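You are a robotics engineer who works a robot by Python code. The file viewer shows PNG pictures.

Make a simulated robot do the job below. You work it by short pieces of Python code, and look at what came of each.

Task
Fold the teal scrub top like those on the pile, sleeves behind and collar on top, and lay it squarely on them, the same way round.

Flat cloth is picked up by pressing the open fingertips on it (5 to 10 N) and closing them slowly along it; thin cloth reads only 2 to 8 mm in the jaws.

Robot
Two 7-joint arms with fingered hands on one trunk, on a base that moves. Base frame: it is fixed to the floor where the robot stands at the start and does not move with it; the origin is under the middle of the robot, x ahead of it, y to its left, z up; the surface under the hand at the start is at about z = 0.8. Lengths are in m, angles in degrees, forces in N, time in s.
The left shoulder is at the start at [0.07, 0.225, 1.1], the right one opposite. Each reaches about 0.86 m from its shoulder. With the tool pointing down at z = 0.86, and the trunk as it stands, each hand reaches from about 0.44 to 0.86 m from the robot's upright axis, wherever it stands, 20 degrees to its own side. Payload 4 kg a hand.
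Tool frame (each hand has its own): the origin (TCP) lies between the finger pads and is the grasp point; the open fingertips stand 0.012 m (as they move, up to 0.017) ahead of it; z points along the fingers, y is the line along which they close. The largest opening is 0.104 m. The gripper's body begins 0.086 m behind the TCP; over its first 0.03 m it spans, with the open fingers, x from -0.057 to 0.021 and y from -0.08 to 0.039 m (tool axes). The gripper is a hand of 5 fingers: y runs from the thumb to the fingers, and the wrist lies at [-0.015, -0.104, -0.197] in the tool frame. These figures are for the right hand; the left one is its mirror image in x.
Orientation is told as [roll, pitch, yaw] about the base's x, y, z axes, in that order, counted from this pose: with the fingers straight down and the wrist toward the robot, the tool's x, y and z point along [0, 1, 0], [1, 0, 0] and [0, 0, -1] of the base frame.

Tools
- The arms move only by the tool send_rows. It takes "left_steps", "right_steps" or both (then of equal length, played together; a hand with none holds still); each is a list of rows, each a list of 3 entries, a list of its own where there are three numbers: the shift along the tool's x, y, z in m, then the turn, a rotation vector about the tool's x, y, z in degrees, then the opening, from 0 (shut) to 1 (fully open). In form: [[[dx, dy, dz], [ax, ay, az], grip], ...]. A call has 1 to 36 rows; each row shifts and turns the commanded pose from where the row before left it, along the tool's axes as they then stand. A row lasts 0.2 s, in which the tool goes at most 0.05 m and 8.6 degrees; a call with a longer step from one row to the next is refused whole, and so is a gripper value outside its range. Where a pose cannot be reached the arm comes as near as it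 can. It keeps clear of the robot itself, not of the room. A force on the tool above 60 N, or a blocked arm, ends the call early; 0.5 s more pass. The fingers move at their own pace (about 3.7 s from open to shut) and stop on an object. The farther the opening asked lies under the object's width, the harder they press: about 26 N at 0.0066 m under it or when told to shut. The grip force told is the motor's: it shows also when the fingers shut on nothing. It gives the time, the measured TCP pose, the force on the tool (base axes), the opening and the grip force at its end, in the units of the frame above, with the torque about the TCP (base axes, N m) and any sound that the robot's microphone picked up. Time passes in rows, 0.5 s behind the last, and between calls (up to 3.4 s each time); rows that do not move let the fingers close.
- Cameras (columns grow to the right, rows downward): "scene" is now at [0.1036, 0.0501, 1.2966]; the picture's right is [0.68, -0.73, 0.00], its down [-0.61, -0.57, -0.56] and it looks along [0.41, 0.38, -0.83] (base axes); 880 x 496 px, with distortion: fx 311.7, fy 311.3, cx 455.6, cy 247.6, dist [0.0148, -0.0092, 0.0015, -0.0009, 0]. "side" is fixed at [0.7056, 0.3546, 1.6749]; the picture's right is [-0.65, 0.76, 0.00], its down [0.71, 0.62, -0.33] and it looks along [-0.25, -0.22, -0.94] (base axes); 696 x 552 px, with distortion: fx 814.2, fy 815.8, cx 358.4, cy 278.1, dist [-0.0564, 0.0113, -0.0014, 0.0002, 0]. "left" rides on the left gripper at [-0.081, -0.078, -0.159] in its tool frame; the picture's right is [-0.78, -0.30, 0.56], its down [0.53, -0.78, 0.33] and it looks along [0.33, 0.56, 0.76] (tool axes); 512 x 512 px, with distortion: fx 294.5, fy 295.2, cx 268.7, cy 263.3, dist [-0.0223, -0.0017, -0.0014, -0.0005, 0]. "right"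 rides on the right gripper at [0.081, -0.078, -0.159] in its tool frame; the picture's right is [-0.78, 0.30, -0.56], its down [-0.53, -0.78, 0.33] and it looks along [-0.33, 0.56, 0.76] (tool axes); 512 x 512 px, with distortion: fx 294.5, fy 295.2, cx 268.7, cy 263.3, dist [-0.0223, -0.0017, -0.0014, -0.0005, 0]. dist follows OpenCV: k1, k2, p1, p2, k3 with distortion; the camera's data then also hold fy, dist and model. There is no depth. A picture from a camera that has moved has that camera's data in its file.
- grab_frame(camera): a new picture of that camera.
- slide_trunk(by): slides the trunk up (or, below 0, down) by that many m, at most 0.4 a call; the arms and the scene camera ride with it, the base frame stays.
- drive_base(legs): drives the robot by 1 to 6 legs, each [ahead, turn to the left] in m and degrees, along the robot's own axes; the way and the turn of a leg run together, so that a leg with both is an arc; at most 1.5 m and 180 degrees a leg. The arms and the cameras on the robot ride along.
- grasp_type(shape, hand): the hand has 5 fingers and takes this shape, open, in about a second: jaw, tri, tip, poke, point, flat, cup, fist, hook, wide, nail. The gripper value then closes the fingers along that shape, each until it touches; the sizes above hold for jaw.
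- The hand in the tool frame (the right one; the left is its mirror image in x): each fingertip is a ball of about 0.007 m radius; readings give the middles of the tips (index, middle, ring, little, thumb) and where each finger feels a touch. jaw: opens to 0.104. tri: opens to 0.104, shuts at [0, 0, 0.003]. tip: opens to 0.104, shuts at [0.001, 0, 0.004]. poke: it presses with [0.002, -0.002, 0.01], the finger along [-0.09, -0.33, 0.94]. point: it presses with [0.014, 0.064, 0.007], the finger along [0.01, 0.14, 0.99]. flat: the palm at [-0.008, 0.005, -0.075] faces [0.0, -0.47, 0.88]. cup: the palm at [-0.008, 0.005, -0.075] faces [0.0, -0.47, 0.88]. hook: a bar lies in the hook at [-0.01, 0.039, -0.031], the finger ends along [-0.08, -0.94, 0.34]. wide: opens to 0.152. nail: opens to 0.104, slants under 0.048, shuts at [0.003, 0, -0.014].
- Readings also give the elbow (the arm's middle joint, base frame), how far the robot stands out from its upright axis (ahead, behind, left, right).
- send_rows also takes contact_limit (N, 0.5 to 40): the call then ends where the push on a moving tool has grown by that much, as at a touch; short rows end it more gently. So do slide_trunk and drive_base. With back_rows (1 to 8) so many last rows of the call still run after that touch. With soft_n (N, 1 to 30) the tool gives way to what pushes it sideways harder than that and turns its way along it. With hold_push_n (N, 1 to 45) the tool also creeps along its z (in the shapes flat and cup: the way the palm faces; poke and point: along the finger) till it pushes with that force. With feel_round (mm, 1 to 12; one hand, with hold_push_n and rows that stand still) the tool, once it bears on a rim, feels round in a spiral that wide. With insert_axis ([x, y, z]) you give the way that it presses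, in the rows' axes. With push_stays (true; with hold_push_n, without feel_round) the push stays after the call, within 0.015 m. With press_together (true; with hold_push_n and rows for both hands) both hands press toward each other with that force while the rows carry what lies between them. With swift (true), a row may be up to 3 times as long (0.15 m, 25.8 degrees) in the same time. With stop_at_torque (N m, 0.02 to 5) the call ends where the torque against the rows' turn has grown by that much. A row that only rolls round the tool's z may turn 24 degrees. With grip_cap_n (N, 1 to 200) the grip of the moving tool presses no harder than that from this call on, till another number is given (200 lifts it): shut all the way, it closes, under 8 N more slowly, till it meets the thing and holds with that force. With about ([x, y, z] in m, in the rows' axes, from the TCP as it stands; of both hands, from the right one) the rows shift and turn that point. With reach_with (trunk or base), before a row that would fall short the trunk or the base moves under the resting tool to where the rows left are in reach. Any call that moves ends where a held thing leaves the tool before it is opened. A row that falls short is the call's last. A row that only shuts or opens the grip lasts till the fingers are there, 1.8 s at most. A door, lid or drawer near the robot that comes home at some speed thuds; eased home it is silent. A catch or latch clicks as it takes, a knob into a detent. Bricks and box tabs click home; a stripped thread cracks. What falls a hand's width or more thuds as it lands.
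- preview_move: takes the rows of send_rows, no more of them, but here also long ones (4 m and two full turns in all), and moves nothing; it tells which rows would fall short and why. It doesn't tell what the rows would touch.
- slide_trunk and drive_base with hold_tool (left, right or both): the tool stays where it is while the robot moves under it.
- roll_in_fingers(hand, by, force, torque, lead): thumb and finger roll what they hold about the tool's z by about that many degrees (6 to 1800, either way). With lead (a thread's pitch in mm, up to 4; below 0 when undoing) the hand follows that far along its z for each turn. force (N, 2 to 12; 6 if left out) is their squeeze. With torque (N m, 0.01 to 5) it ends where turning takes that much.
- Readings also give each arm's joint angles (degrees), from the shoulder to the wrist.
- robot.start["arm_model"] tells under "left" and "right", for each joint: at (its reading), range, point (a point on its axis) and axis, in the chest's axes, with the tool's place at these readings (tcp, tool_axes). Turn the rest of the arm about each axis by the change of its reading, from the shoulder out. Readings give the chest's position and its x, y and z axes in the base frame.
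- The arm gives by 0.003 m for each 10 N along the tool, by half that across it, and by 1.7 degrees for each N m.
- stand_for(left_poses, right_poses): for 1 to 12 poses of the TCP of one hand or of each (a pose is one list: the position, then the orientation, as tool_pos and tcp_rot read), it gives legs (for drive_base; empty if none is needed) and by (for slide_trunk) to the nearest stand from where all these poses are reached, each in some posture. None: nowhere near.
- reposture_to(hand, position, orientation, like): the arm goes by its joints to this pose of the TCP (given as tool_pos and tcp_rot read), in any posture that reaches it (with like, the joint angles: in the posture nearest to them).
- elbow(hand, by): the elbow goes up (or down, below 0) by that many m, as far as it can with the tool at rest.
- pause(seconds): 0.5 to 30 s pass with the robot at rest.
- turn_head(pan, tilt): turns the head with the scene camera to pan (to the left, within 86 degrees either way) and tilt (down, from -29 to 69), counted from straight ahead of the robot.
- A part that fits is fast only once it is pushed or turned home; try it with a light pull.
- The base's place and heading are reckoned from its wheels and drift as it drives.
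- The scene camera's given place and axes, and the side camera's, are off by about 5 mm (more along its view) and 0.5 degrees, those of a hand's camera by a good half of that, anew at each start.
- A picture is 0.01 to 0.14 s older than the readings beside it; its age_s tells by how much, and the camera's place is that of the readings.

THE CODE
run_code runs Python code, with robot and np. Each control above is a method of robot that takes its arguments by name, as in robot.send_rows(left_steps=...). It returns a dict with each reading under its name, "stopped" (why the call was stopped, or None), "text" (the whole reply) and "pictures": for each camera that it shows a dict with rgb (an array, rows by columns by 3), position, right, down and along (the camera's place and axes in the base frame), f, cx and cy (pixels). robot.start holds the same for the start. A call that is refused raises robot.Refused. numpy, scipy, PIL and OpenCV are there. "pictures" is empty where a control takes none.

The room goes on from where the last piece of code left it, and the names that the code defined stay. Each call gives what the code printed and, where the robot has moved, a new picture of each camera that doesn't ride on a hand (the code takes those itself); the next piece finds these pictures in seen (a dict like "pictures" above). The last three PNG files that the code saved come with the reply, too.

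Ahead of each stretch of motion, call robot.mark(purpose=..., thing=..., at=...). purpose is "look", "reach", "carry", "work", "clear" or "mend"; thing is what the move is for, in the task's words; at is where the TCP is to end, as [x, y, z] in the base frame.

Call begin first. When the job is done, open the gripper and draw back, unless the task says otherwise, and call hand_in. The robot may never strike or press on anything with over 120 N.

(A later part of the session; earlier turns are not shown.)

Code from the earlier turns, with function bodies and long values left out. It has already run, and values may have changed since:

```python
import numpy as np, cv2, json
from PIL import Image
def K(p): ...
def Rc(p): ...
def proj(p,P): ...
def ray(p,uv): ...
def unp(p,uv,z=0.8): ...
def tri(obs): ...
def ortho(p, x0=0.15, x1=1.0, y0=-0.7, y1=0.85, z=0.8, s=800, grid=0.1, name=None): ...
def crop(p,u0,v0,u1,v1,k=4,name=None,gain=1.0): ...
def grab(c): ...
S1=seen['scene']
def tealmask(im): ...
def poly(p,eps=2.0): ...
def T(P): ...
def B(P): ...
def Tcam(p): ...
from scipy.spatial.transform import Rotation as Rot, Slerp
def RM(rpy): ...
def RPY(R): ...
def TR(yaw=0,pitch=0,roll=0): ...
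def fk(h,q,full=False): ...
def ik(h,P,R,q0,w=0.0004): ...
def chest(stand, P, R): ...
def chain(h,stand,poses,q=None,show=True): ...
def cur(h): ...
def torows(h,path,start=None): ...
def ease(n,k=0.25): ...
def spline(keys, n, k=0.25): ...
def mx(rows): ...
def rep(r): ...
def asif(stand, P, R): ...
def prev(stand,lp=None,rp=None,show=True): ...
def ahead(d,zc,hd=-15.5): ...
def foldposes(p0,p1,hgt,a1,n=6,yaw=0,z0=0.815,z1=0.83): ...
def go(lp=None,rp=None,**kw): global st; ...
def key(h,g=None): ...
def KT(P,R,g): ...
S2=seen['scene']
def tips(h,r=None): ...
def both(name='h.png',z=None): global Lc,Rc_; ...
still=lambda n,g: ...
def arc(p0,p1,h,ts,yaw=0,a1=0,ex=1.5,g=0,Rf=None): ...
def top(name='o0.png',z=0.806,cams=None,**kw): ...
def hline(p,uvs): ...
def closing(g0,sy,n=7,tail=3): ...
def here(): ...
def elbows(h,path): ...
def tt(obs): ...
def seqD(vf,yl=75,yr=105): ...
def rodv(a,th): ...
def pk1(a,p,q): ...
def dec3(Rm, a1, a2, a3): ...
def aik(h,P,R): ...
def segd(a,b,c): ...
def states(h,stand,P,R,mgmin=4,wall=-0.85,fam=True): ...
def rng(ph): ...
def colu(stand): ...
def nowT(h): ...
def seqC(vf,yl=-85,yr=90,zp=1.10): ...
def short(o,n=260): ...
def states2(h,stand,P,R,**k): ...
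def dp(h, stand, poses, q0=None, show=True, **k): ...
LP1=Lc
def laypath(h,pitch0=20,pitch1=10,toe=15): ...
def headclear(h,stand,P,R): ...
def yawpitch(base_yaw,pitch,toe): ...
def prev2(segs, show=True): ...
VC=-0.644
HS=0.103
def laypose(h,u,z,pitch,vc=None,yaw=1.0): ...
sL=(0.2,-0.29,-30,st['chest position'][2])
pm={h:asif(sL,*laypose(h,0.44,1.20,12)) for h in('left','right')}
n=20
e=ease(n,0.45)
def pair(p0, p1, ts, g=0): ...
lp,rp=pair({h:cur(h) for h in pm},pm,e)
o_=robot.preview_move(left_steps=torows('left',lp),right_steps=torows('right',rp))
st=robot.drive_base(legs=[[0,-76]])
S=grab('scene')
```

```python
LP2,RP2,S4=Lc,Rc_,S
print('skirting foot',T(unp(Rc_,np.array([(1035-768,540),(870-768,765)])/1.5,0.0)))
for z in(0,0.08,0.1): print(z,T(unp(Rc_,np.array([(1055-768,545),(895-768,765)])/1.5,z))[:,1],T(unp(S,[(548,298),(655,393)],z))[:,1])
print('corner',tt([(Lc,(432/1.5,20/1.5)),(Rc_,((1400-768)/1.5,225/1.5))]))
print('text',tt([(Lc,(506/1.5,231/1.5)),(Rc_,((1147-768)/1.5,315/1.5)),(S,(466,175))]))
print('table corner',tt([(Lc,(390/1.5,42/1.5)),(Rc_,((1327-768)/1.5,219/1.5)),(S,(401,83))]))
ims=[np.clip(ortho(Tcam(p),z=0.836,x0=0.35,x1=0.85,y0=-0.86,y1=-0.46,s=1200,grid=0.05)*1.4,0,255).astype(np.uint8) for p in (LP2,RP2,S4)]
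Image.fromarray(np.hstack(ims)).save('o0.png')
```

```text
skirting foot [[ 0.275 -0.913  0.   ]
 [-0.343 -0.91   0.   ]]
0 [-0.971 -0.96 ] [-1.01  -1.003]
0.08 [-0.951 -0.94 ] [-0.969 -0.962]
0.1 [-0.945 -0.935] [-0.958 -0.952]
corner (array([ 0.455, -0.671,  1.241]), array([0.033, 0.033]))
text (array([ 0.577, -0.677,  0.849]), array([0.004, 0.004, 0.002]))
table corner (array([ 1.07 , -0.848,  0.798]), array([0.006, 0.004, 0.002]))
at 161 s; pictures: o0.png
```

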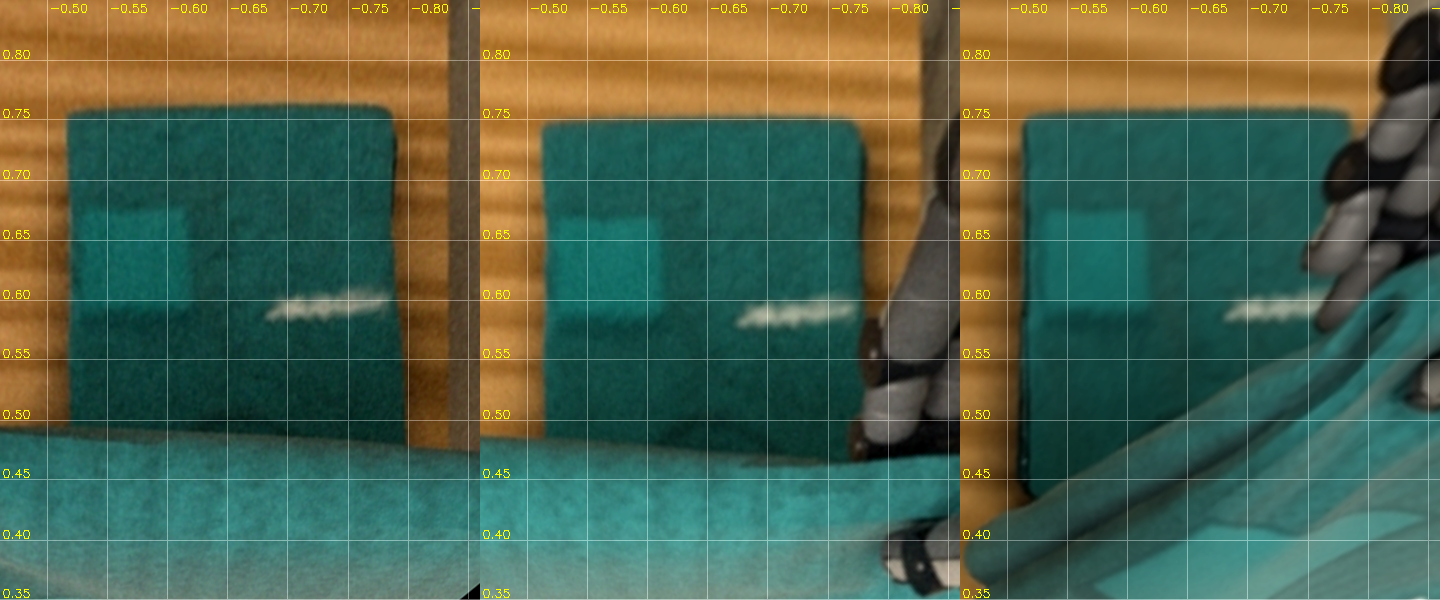

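```python
VC=-0.650
pl,pr=T(cur('left')[0]),T(cur('right')[0]); ax=(pl-pr); ax[2]=0; ax/=np.linalg.norm(ax); nn=np.array([ax[1],-ax[0],0]); cc=(pl+pr)/2
Sc=Tcam(S4)
for nm,uv in(('hem L',(463,294)),('shoulder L',(484,307)),('edge',(510,303)),('neck R',(572,253))):
    d=ray(Sc,[uv])[0]; print(nm,[ (lambda X:(round(float((X-cc)@ax),3),round(float(X[2]),3)))(Sc['position']+d*((cc+nn*o-Sc['position'])@nn)/(d@nn)) for o in(-0.04,-0.02,0,0.02)])
crop(S4,430,130,680,330,k=5,name='c1.png',gain=1.7)
keys=[(0.36,1.195,12),(0.385,1.168,13),(0.425,1.148,14),(0.47,1.115,15),(0.53,1.066,16)]
keys2=[(0.595,1.006,16),(0.648,0.952,15),(0.692,0.897,14),(0.715,0.868,12)]
prev2([(here(),[laypose('left',*k) for k in keys],[laypose('right',*k) for k in keys]),((0.197,-0.2735,-30.3,1.197),[laypose('left',*k) for k in keys[-1:]+keys2],[laypose('right',*k) for k in keys[-1:]+keys2])])
for h in('left','right'): dp(h,here(),[laypose(h,*k) for k in keys],np.array(st[h+'_joint angles'])); dp(h,(0.197,-0.2735,-30.3,1.197),[laypose(h,*k) for k in keys[-1:]+keys2])
```

```text
hem L [(0.203, 1.096), (0.185, 1.034), (0.167, 0.972), (0.149, 0.91)]
shoulder L [(0.164, 0.997), (0.138, 0.914), (0.112, 0.831), (0.085, 0.749)]
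edge [(0.098, 0.907), (0.057, 0.805), (0.017, 0.703), (-0.024, 0.602)]
neck R [(-0.063, 0.898), (-0.137, 0.795), (-0.212, 0.692), (-0.286, 0.588)]
['every row is in reach']
   l [ 0.358 -0.551  1.195] [128.  -5. -90.  86. 104. -97. 113.] mg 17 elb [ 0.47 -0.25  1.4 ] sw 119 105..170
   l [ 0.383 -0.55   1.168] [126.  -3. -94.  88. 103. -93. 113.] mg 20 elb [ 0.48 -0.24  1.39] sw 119 95..170
   l [ 0.423 -0.55   1.148] [121.   1. -95.  89.  99. -92. 109.] mg 22 elb [ 0.51 -0.24  1.37] sw 115 90..175
   l [ 0.468 -0.549  1.115] [115.   6. -96.  88.  93. -90. 106.] mg 24 elb [ 0.54 -0.23  1.34] sw 110 85..175
   l [ 0.528 -0.548  1.066] [108.  10. -98.  85.  86. -87.  99.] mg 28 elb [ 0.56 -0.21  1.29] sw 105 70..160
   l [ 0.528 -0.548  1.066] [113.   7. -97. 105.  91. -87. 117.] mg 27 elb [ 0.65 -0.25  1.32] sw 110 85..175
   l [ 0.593 -0.547  1.006] [100.  13. -96. 101.  77. -88. 109.] mg 27 elb [ 0.68 -0.23  1.25] sw 100 70..165
   l [ 0.646 -0.546  0.952] [ 91.  16. -96.  96.  68. -85. 102.] mg 30 elb [ 0.69 -0.21  1.2 ] sw 95 55..150
   l [ 0.69  -0.545  0.897] [ 82.  18. -94.  89.  59. -81.  95.] mg 33 elb [ 0.69 -0.2   1.15] sw 90 -5..145
   l [ 0.713 -0.545  0.868] [ 76.  18. -91.  84.  52. -81.  91.] mg 34 elb [ 0.68 -0.2   1.12] sw 85 -5..140
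   r [ 0.362 -0.757  1.195] [120.  57. -95.  85. 114. -87. -15.] mg 27 elb [ 0.02 -0.75  1.29] sw 85 -150..-130,55..130
   r [ 0.387 -0.756  1.168] [113.  54. -91.  84. 111. -86. -14.] mg 28 elb [ 0.04 -0.76  1.28] sw 85 -145..-135,50..130
   r [ 0.427 -0.756  1.148] [108.  48. -88.  77. 107. -85. -14.] mg 29 elb [ 0.09 -0.76  1.27] sw 85 -145..-135,45..125
   r [ 0.472 -0.755  1.115] [102.  41. -86.  69. 104. -84. -16.] mg 31 elb [ 0.13 -0.75  1.25] sw 85 -140..-135,40..130
   r [ 0.532 -0.754  1.066] [ 96.  29. -85.  55. 100. -81. -21.] mg 34 elb [ 0.19 -0.72  1.23] sw 85 -140..-125,-55..-50,15..135
   r [ 0.532 -0.754  1.066] [ 85.  53. -68.  96.  92. -87.  -0.] mg 27 elb [ 0.2  -0.83  1.19] sw 75 45..130
   r [ 0.597 -0.753  1.006] [ 80.  43. -70.  84.  86. -81.  -4.] mg 33 elb [ 0.25 -0.81  1.16] sw 75 30..130
   r [ 0.65  -0.752  0.952] [ 77.  34. -72.  71.  82. -75.  -9.] mg 40 elb [ 0.3  -0.79  1.14] sw 75 -35..135
   r [ 0.694 -0.751  0.897] [ 72.  25. -68.  56.  78. -70. -16.] mg 44 elb [ 0.34 -0.76  1.11] sw 70 -40..135
   r [ 0.717 -0.751  0.868] [ 71.  20. -69.  47.  78. -65. -21.] mg 43 elb [ 0.36 -0.74  1.1 ] sw 70 -140..-130,-50..140
at 162 s; pictures: scene, side, c1.png
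```

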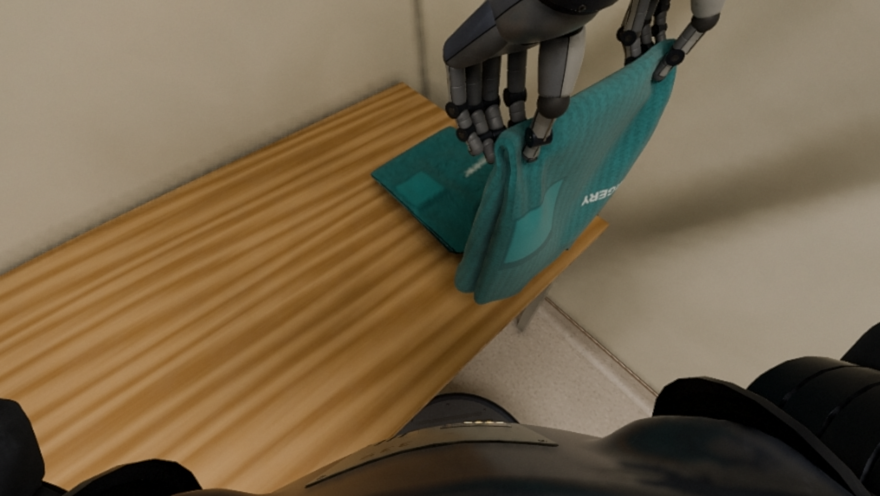

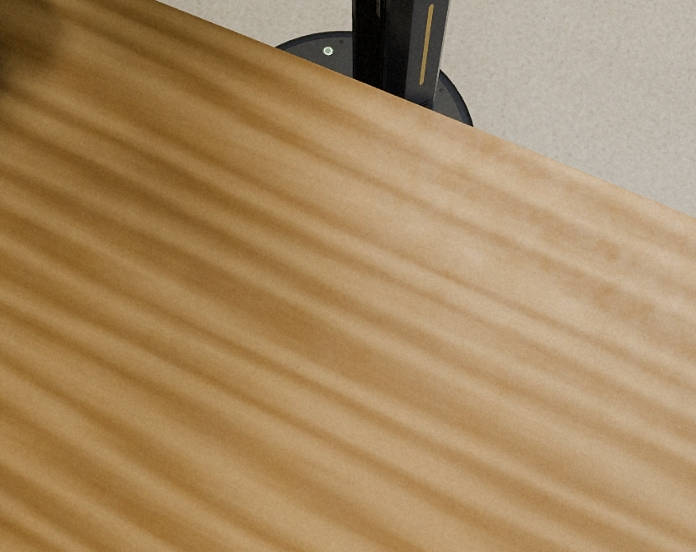

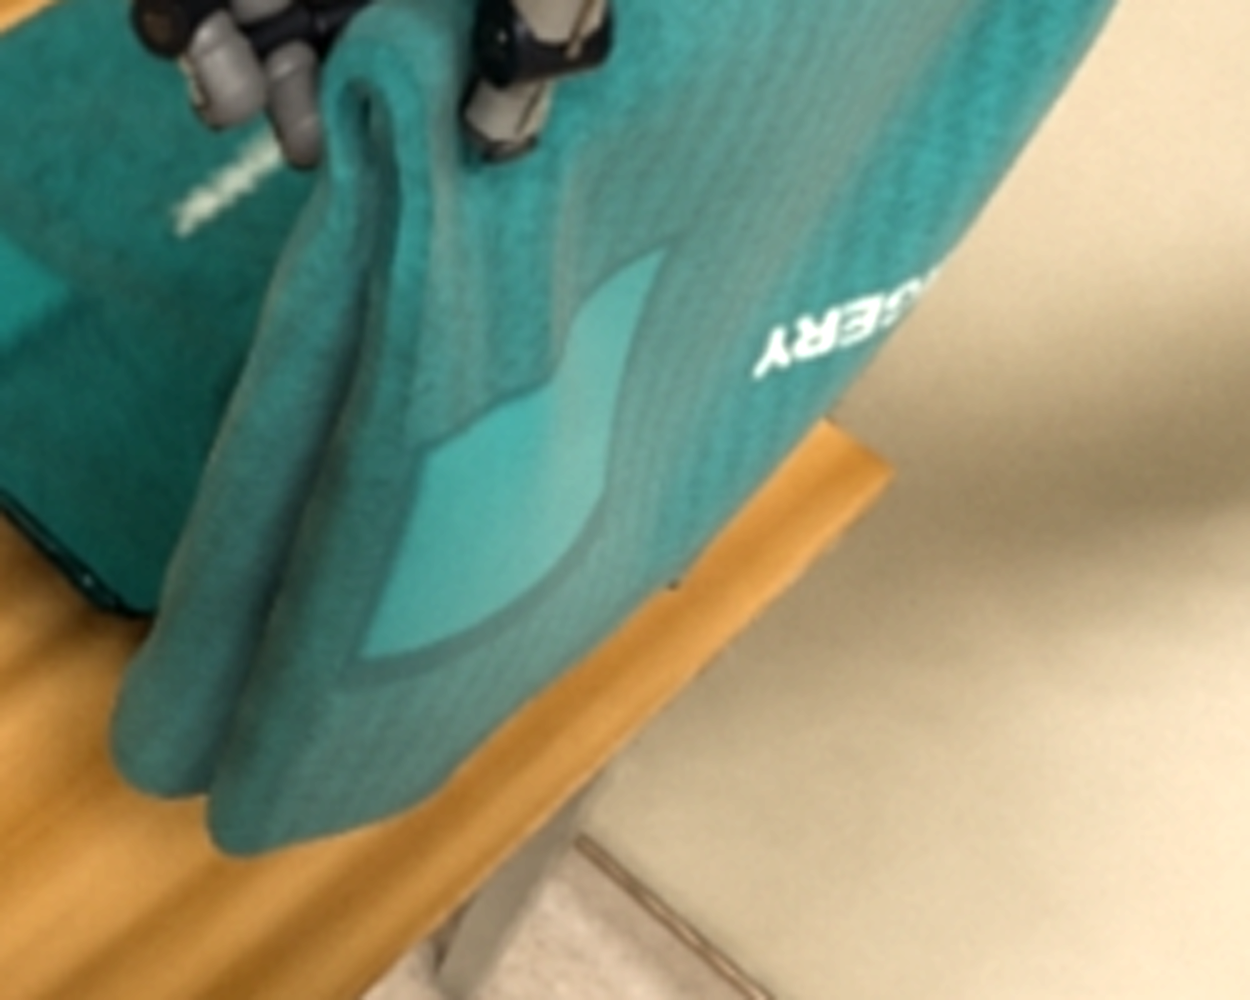

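```python
from scipy.interpolate import PchipInterpolator as PI
def laytraj(keys,n,k=0.25,vc=None,yaw=1.0):
    Kk=np.array(keys,float); s=np.r_[0,np.cumsum(np.linalg.norm(np.diff(Kk[:,:2],axis=0),axis=1))]; s/=s[-1]
    X=PI(s,Kk)(np.clip(ease(n,k),0,1))
    return [[KT(*laypose(h,*x,vc=vc,yaw=yaw),0) for x in X] for h in('left','right')]
p1={h:(lambda a:(B(a[0]),a[1]))(laypose(h,0.325,1.165,10)) for h in('left','right')}
la,ra=pair({h:cur(h) for h in p1},p1,ease(10,0.5))
lb,rb=laytraj([(0.325,1.165,10),(0.345,1.135,10),(0.378,1.118,10),(0.42,1.112,11),(0.489,1.099,13),(0.551,1.065,15)],24,k=0.2)
lp=la+lb; rp=ra+rb
o_=robot.preview_move(left_steps=torows('left',lp),right_steps=torows('right',rp)); print(short(o_),mx(torows('left',lp)),mx(torows('right',rp)))
if 'every row' in o_['text']:
    go(lp,rp); both(); S=grab('scene'); crop(S,360,80,640,300,k=4,name='c1.png',gain=1.7)
```

```text
['every row is in reach'] (np.float64(0.01300557899668353), np.float64(0.7853811971490152)) (np.float64(0.013005578996683516), np.float64(0.7904901919524093))
t 169.6 stopped None base [0.152, -0.1795, -18.8] chest z 1.1973
  left T [0.55, -0.5478, 1.0645] rpy [ -3.1  14.4 -11.2] F [0.1, 0.7, 1.7] w 0.0067 gf 14.9 q [107.1, 10.9, -98.4, 83.7, 84.4, -86.5, 97.1] elb [ 0.569 -0.209  1.291]
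  right T [0.5532, -0.7529, 1.0652] rpy [ 3.  14.3 13.5] F [-1.1, -1.7, 0.9] w 0.011 gf 15.3 q [99.9, 25.5, -94.5, 48.8, 108.6, -76.0, -24.2] elb [ 0.209 -0.711  1.248]
   ["left joints allow a turn about the tool's z of: [160.0, -70.0]", "right joints allow a turn about the tool's z of: [120.0, -20.0]"]
at 170 s; pictures: scene, side, h.png, c1.png
```

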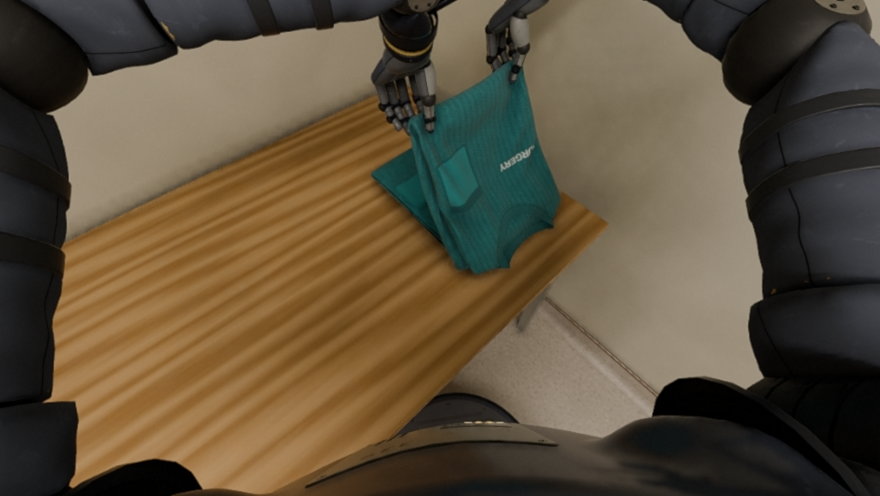

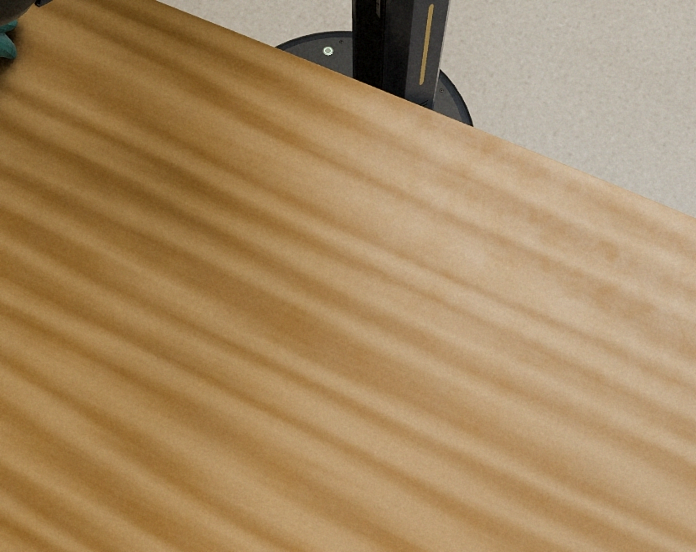

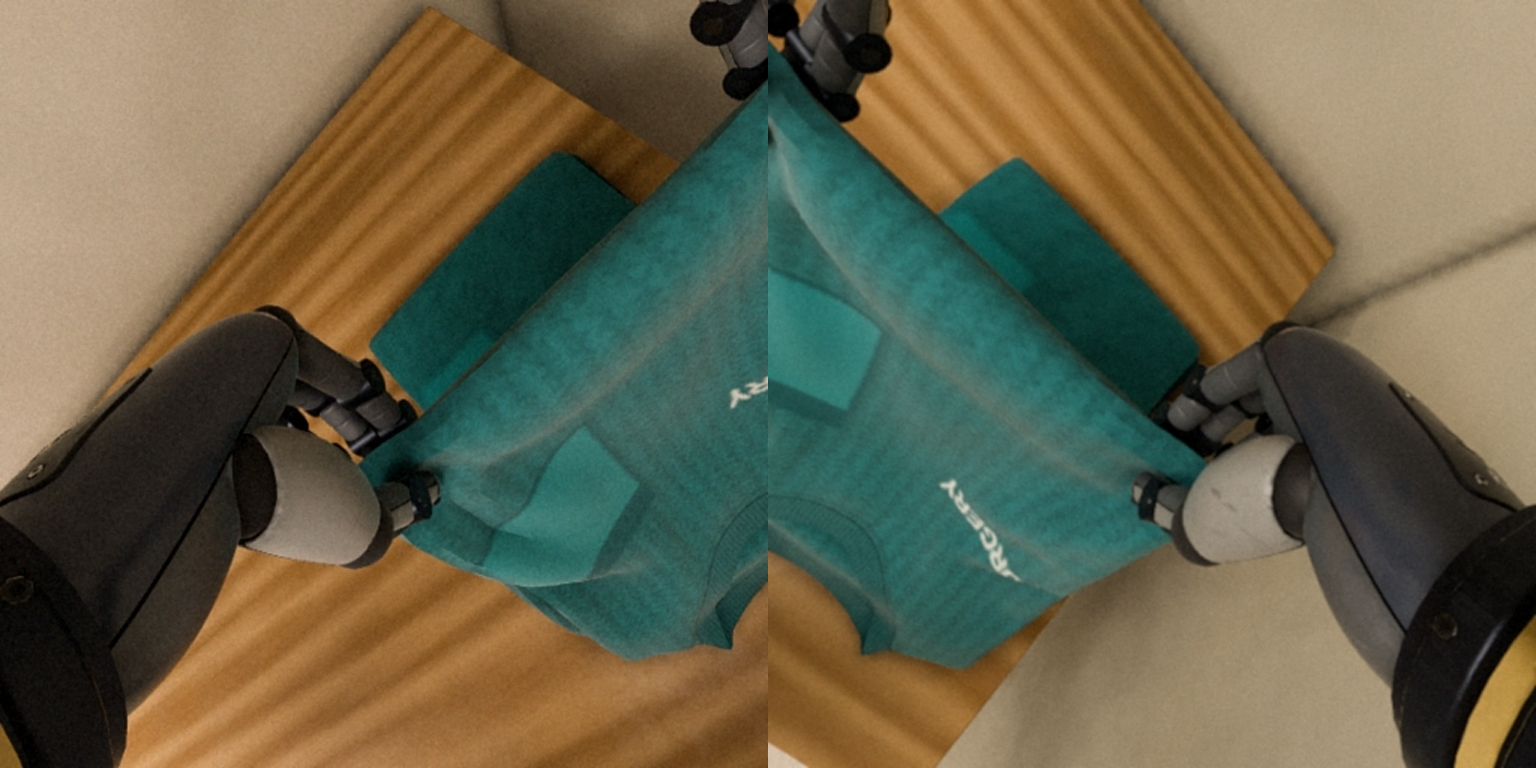

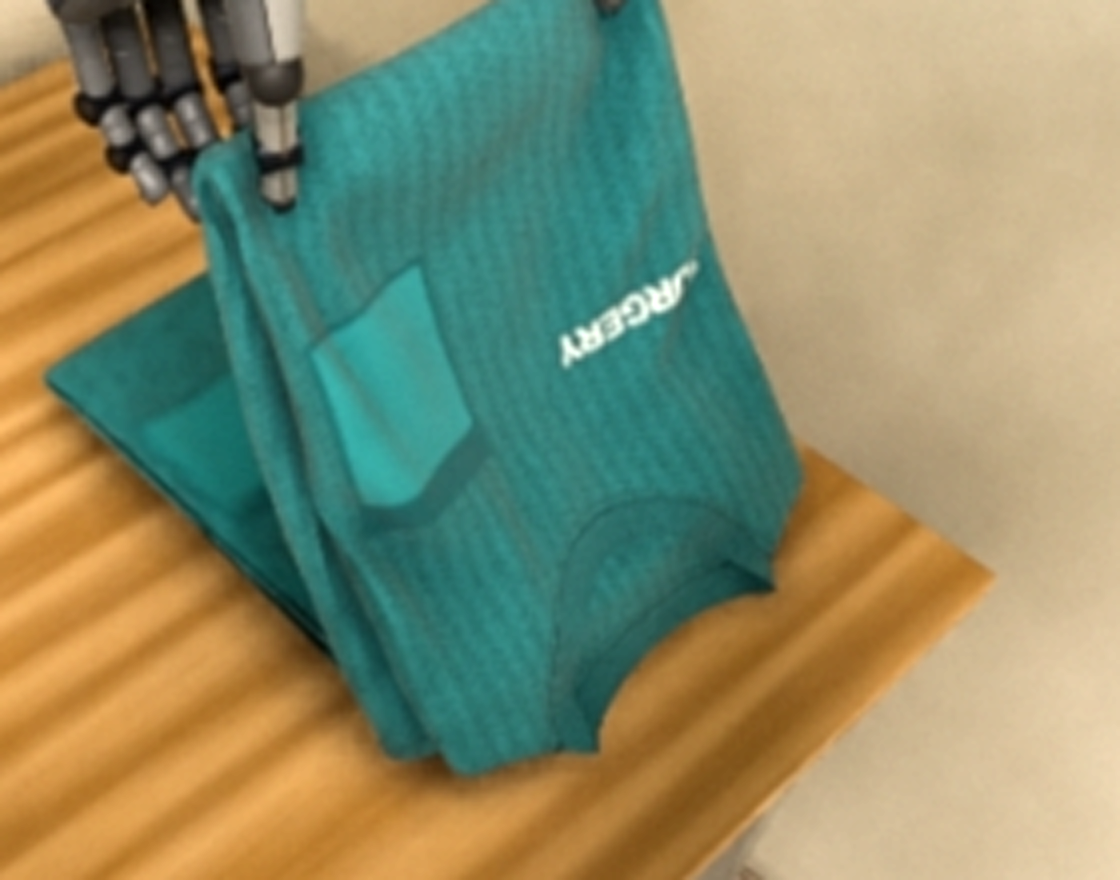

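```python
sc=lambda u,v:(360+u/4-0.375,80+v/4-0.375)
print('neck L',tt([(S,sc(597,751)),(Lc,(730/1.5,650/1.5))]))
print('neck R',tt([(S,sc(775,590)),(Rc_,((862-768)/1.5,655/1.5))]))
print('shoulder L',tt([(S,sc(465,773)),(Lc,(630/1.5,660/1.5))]))
print('shoulder R',tt([(S,sc(804,482)),(Rc_,((965-768)/1.5,668/1.5))]))
print('pile far L',tt([(S,sc(46,376)),(Lc,(370/1.5,344/1.5)),(Rc_,((1018-768)/1.5,157/1.5))]))
print('pile far R',tt([(Lc,(562/1.5,152/1.5)),(Rc_,((1200-768)/1.5,350/1.5))]))
st=robot.drive_base(legs=[[0.105,4]],hold_tool='both'); rep(st); print(here())
both(); S=grab('scene')
```

```text
neck L (array([ 0.348, -0.585,  0.81 ]), array([0.001, 0.001]))
neck R (array([ 0.353, -0.738,  0.807]), array([0.002, 0.002]))
shoulder L (array([ 0.382, -0.521,  0.82 ]), array([0.002, 0.002]))
shoulder R (array([ 0.389, -0.807,  0.816]), array([0.003, 0.003]))
pile far L (array([ 0.75 , -0.516,  0.836]), array([0.001, 0.003, 0.002]))
pile far R (array([ 0.727, -0.768,  0.875]), array([0.001, 0.001]))
t 173.1 stopped None base [0.2556, -0.212, -14.7] chest z 1.1972
  left T [0.5509, -0.5482, 1.065] rpy [ -3.3  14.8 -11.4] F [1.0, 0.4, -0.7] w 0.0067 gf 15.0 q [109.9, 9.5, -95.6, 102.1, 87.0, -89.2, 112.4] elb [ 0.648 -0.237  1.308]
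  right T [0.5544, -0.7537, 1.065] rpy [ 3.3 14.6 13.3] F [-0.4, -0.2, -1.2] w 0.0107 gf 14.6 q [104.6, 50.5, -96.5, 89.8, 103.8, -72.7, -3.6] elb [ 0.202 -0.818  1.252]
(np.float64(0.18957332352677014), np.float64(-0.2698765551266255), -30.2, np.float64(1.1972))
at 174 s; pictures: scene, side, h.png
```

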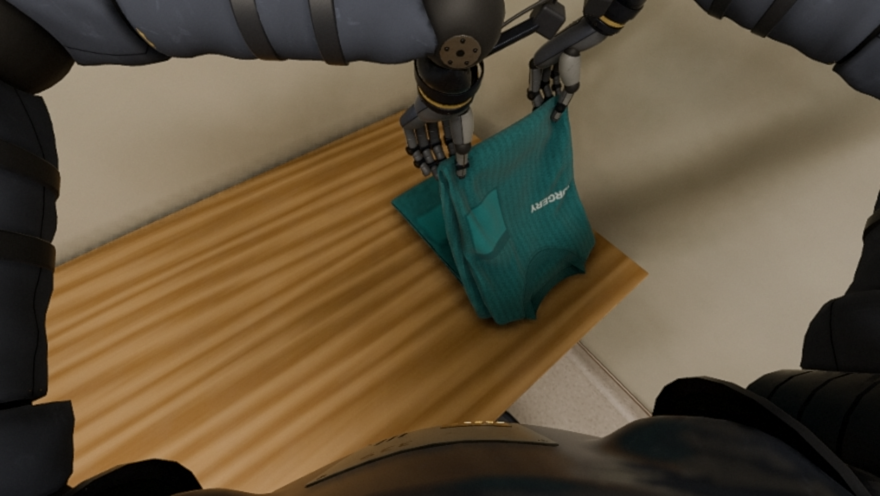

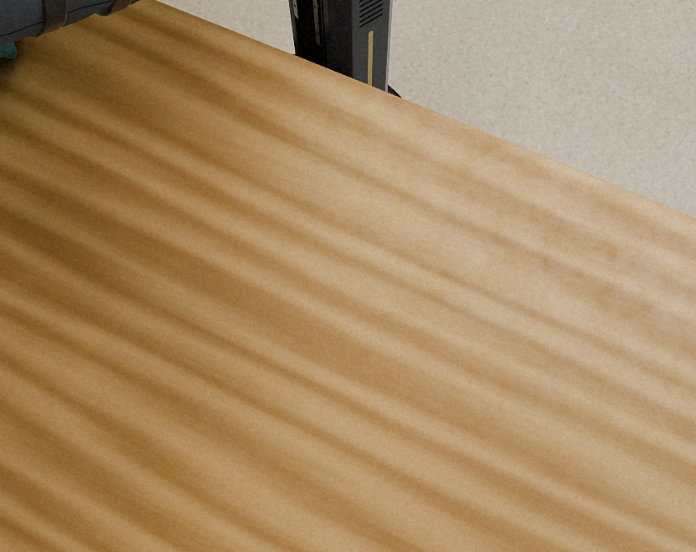

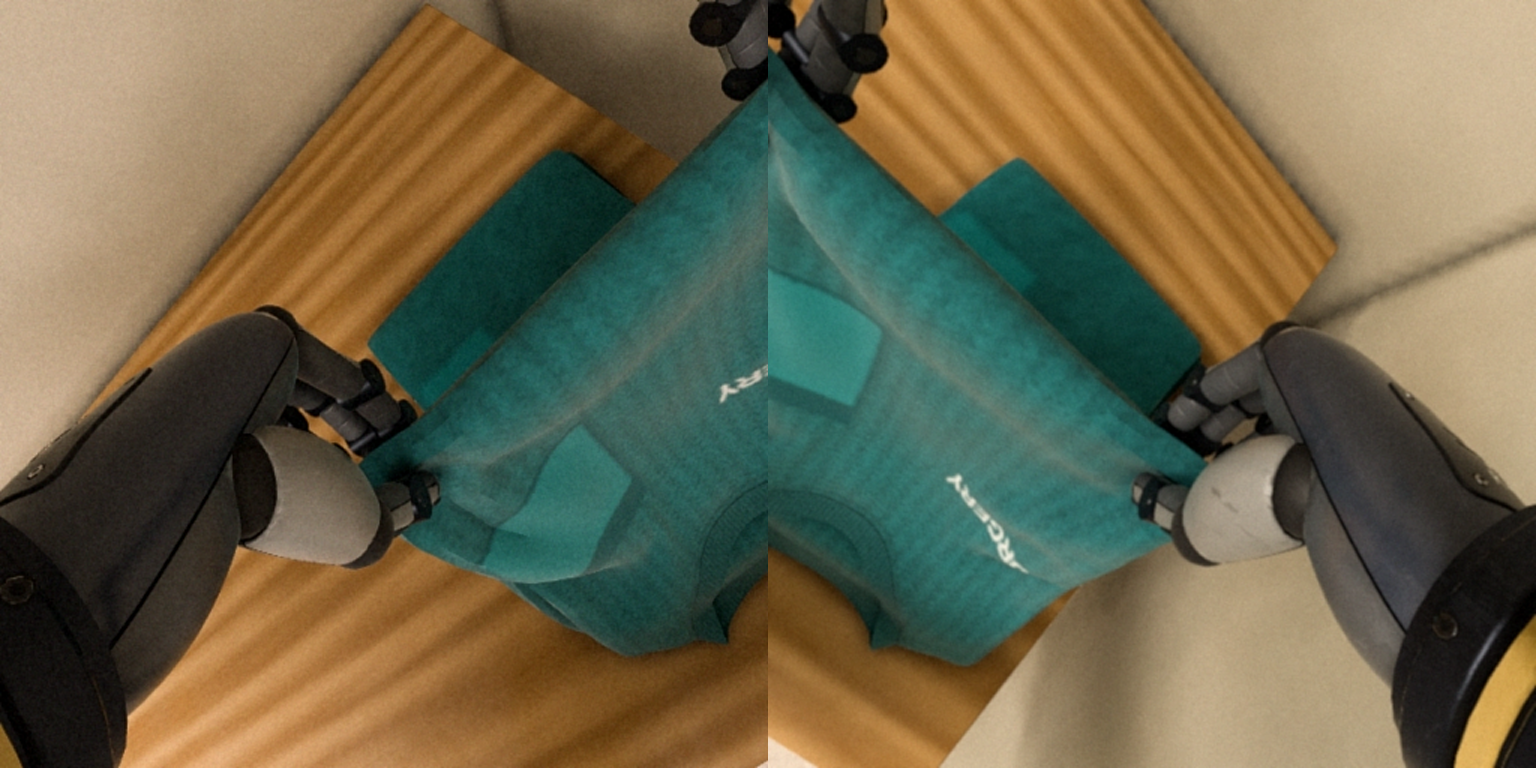

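```python
def laytraj2(keys,n,k=0.25,yaw=1.0):
    Kk=np.array(keys,float); s=np.r_[0,np.cumsum(np.linalg.norm(np.diff(Kk[:,:2],axis=0),axis=1))]; s/=s[-1]
    X=PI(s,Kk)(np.clip(ease(n,k),0,1))
    return [[KT(*laypose(h,*x[:3],vc=x[3],yaw=yaw),0) for x in X] for h in('left','right')]
lp,rp=laytraj2([(0.5525,1.065,15,-0.6505),(0.605,1.025,16,-0.643),(0.650,0.974,17,-0.642),(0.686,0.915,17,-0.646)],16)
o_=robot.preview_move(left_steps=torows('left',lp),right_steps=torows('right',rp)); print(short(o_),mx(torows('left',lp)),mx(torows('right',rp)))
if 'every row' in o_['text']:
    go(lp,rp); both(); S=grab('scene'); crop(S,360,110,640,340,k=4,name='c1.png',gain=1.7)
    top(cams=(S,),z=0.85,x0=0.3,x1=0.85,y0=-0.88,y1=-0.42,s=1400,grid=0.05)
```

```text
['every row is in reach'] (np.float64(0.01563612021567556), np.float64(0.29554164818302675)) (np.float64(0.015636120215675644), np.float64(0.2955416481830267))
t 177.3 stopped None base [0.2556, -0.212, -14.7] chest z 1.1983
  left T [0.6838, -0.541, 0.9148] rpy [ -3.6  16.5 -11.5] F [-0.1, 0.3, 0.8] w 0.0067 gf 15.1 q [93.8, 16.7, -106.8, 87.7, 72.8, -72.2, 96.8] elb [ 0.679 -0.207  1.214]
  right T [0.6871, -0.7469, 0.9149] rpy [ 3.4 16.5 13.5] F [-2.3, -0.2, 0.4] w 0.0107 gf 15.1 q [87.2, 23.8, -98.4, 52.8, 102.7, -61.9, -16.4] elb [ 0.344 -0.754  1.18 ]
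   ["left joints allow a turn about the tool's z of: [150.0, -90.0]", "right joints allow a turn about the tool's z of: [110.0, -20.0]"]
at 178 s; pictures: scene, side, h.png, c1.png, o0.png
```

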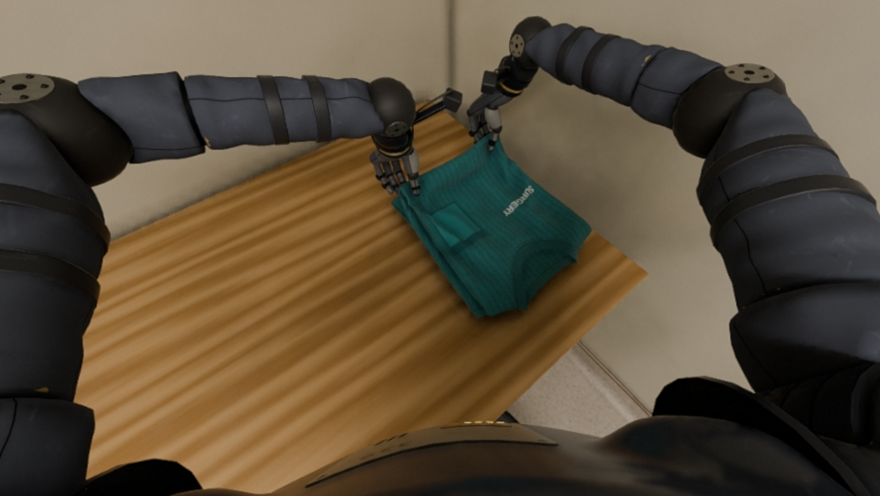

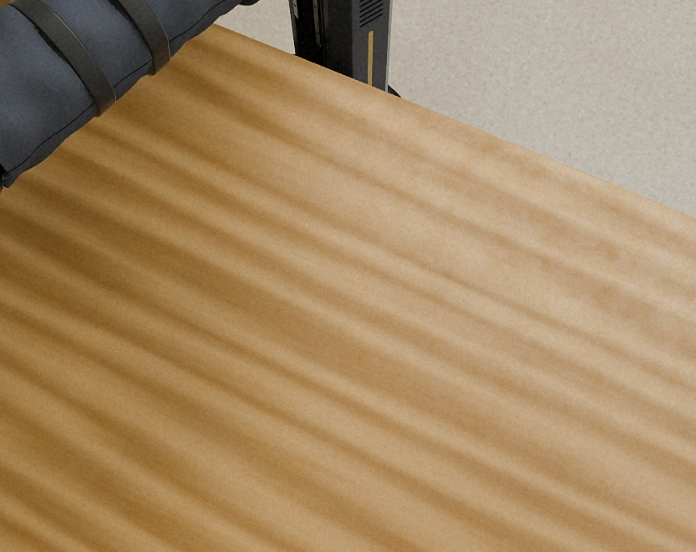

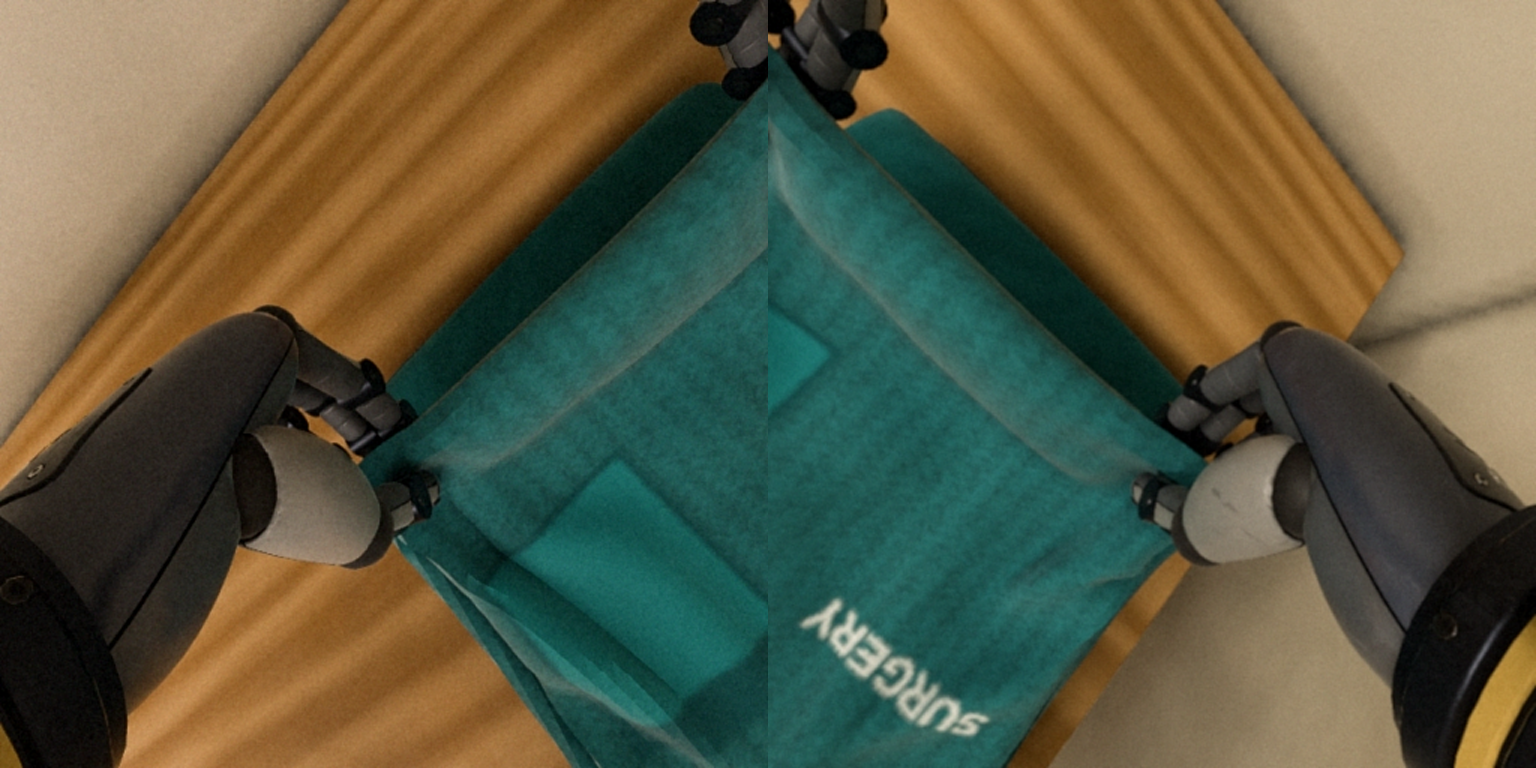

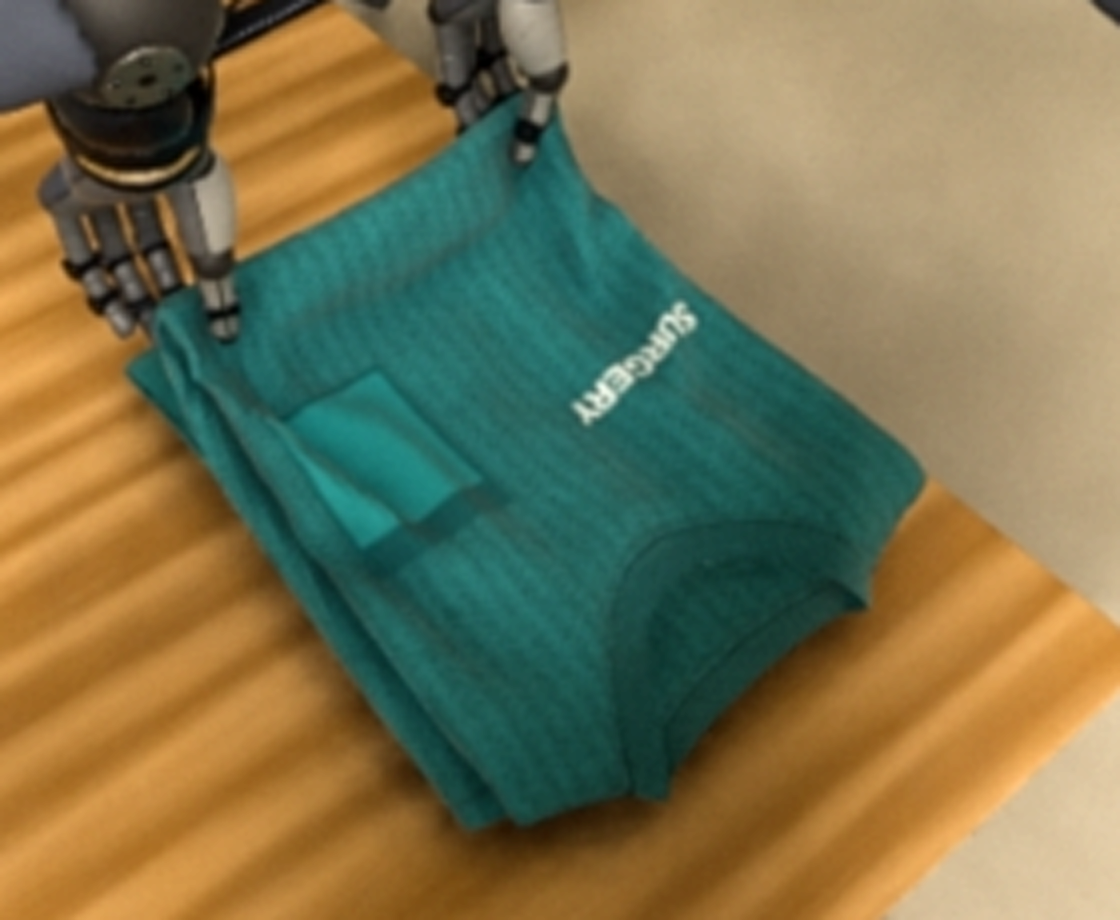

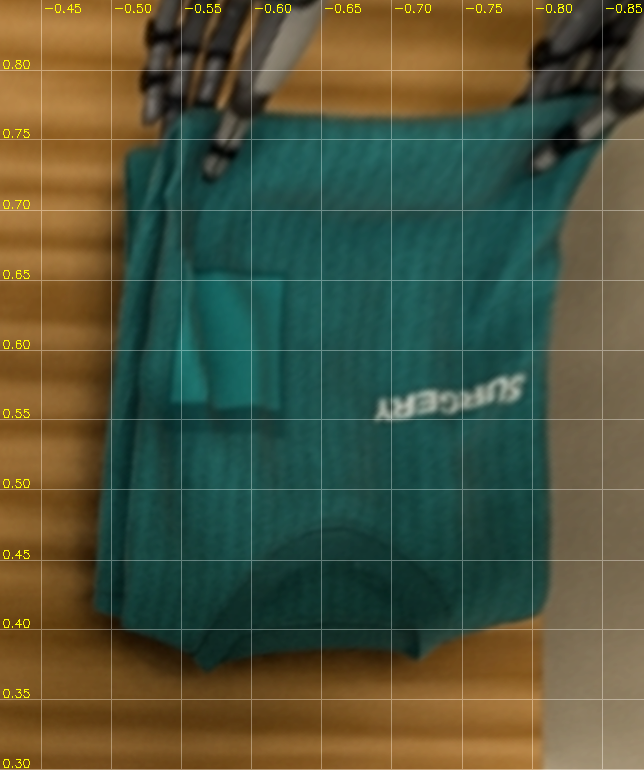

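```python
lp,rp=laytraj2([(0.6855,0.915,17,-0.646),(0.705,0.888,16,-0.647),(0.722,0.868,15,-0.649)],8)
o_=robot.preview_move(left_steps=torows('left',lp),right_steps=torows('right',rp)); print(short(o_),mx(torows('left',lp)),mx(torows('right',rp)))
if 'every row' in o_['text']:
    go(lp,rp); both(); S=grab('scene'); crop(S,360,110,640,340,k=4,name='c1.png',gain=1.7)
    top(cams=(S,Lc,Rc_),z=0.855,x0=0.3,x1=0.85,y0=-0.86,y1=-0.44,s=1200,grid=0.05)
```

```text
['every row is in reach'] (np.float64(0.009038336798059316), np.float64(0.3365647993727645)) (np.float64(0.009038336798059304), np.float64(0.3365647993727645))
t 183.8 stopped None base [0.2556, -0.212, -14.7] chest z 1.1983
  left T [0.7202, -0.5437, 0.8685] rpy [ -3.4  15.  -11.4] F [-1.2, -0.1, 2.1] w 0.0067 gf 15.2 q [88.6, 15.5, -108.4, 79.4, 68.8, -67.3, 92.5] elb [ 0.677 -0.214  1.184]
  right T [0.7232, -0.7495, 0.8678] rpy [ 3.4 15.1 13.4] F [-1.4, -1.5, 1.9] w 0.0107 gf 14.7 q [80.7, 12.7, -94.7, 31.4, 104.3, -60.4, -28.0] elb [ 0.386 -0.707  1.144]
   ["left joints allow a turn about the tool's z of: [120.0, -70.0]", "right joints allow a turn about the tool's z of: [90.0, -10.0]"]
at 185 s; pictures: scene, side, h.png, c1.png, o0.png
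```

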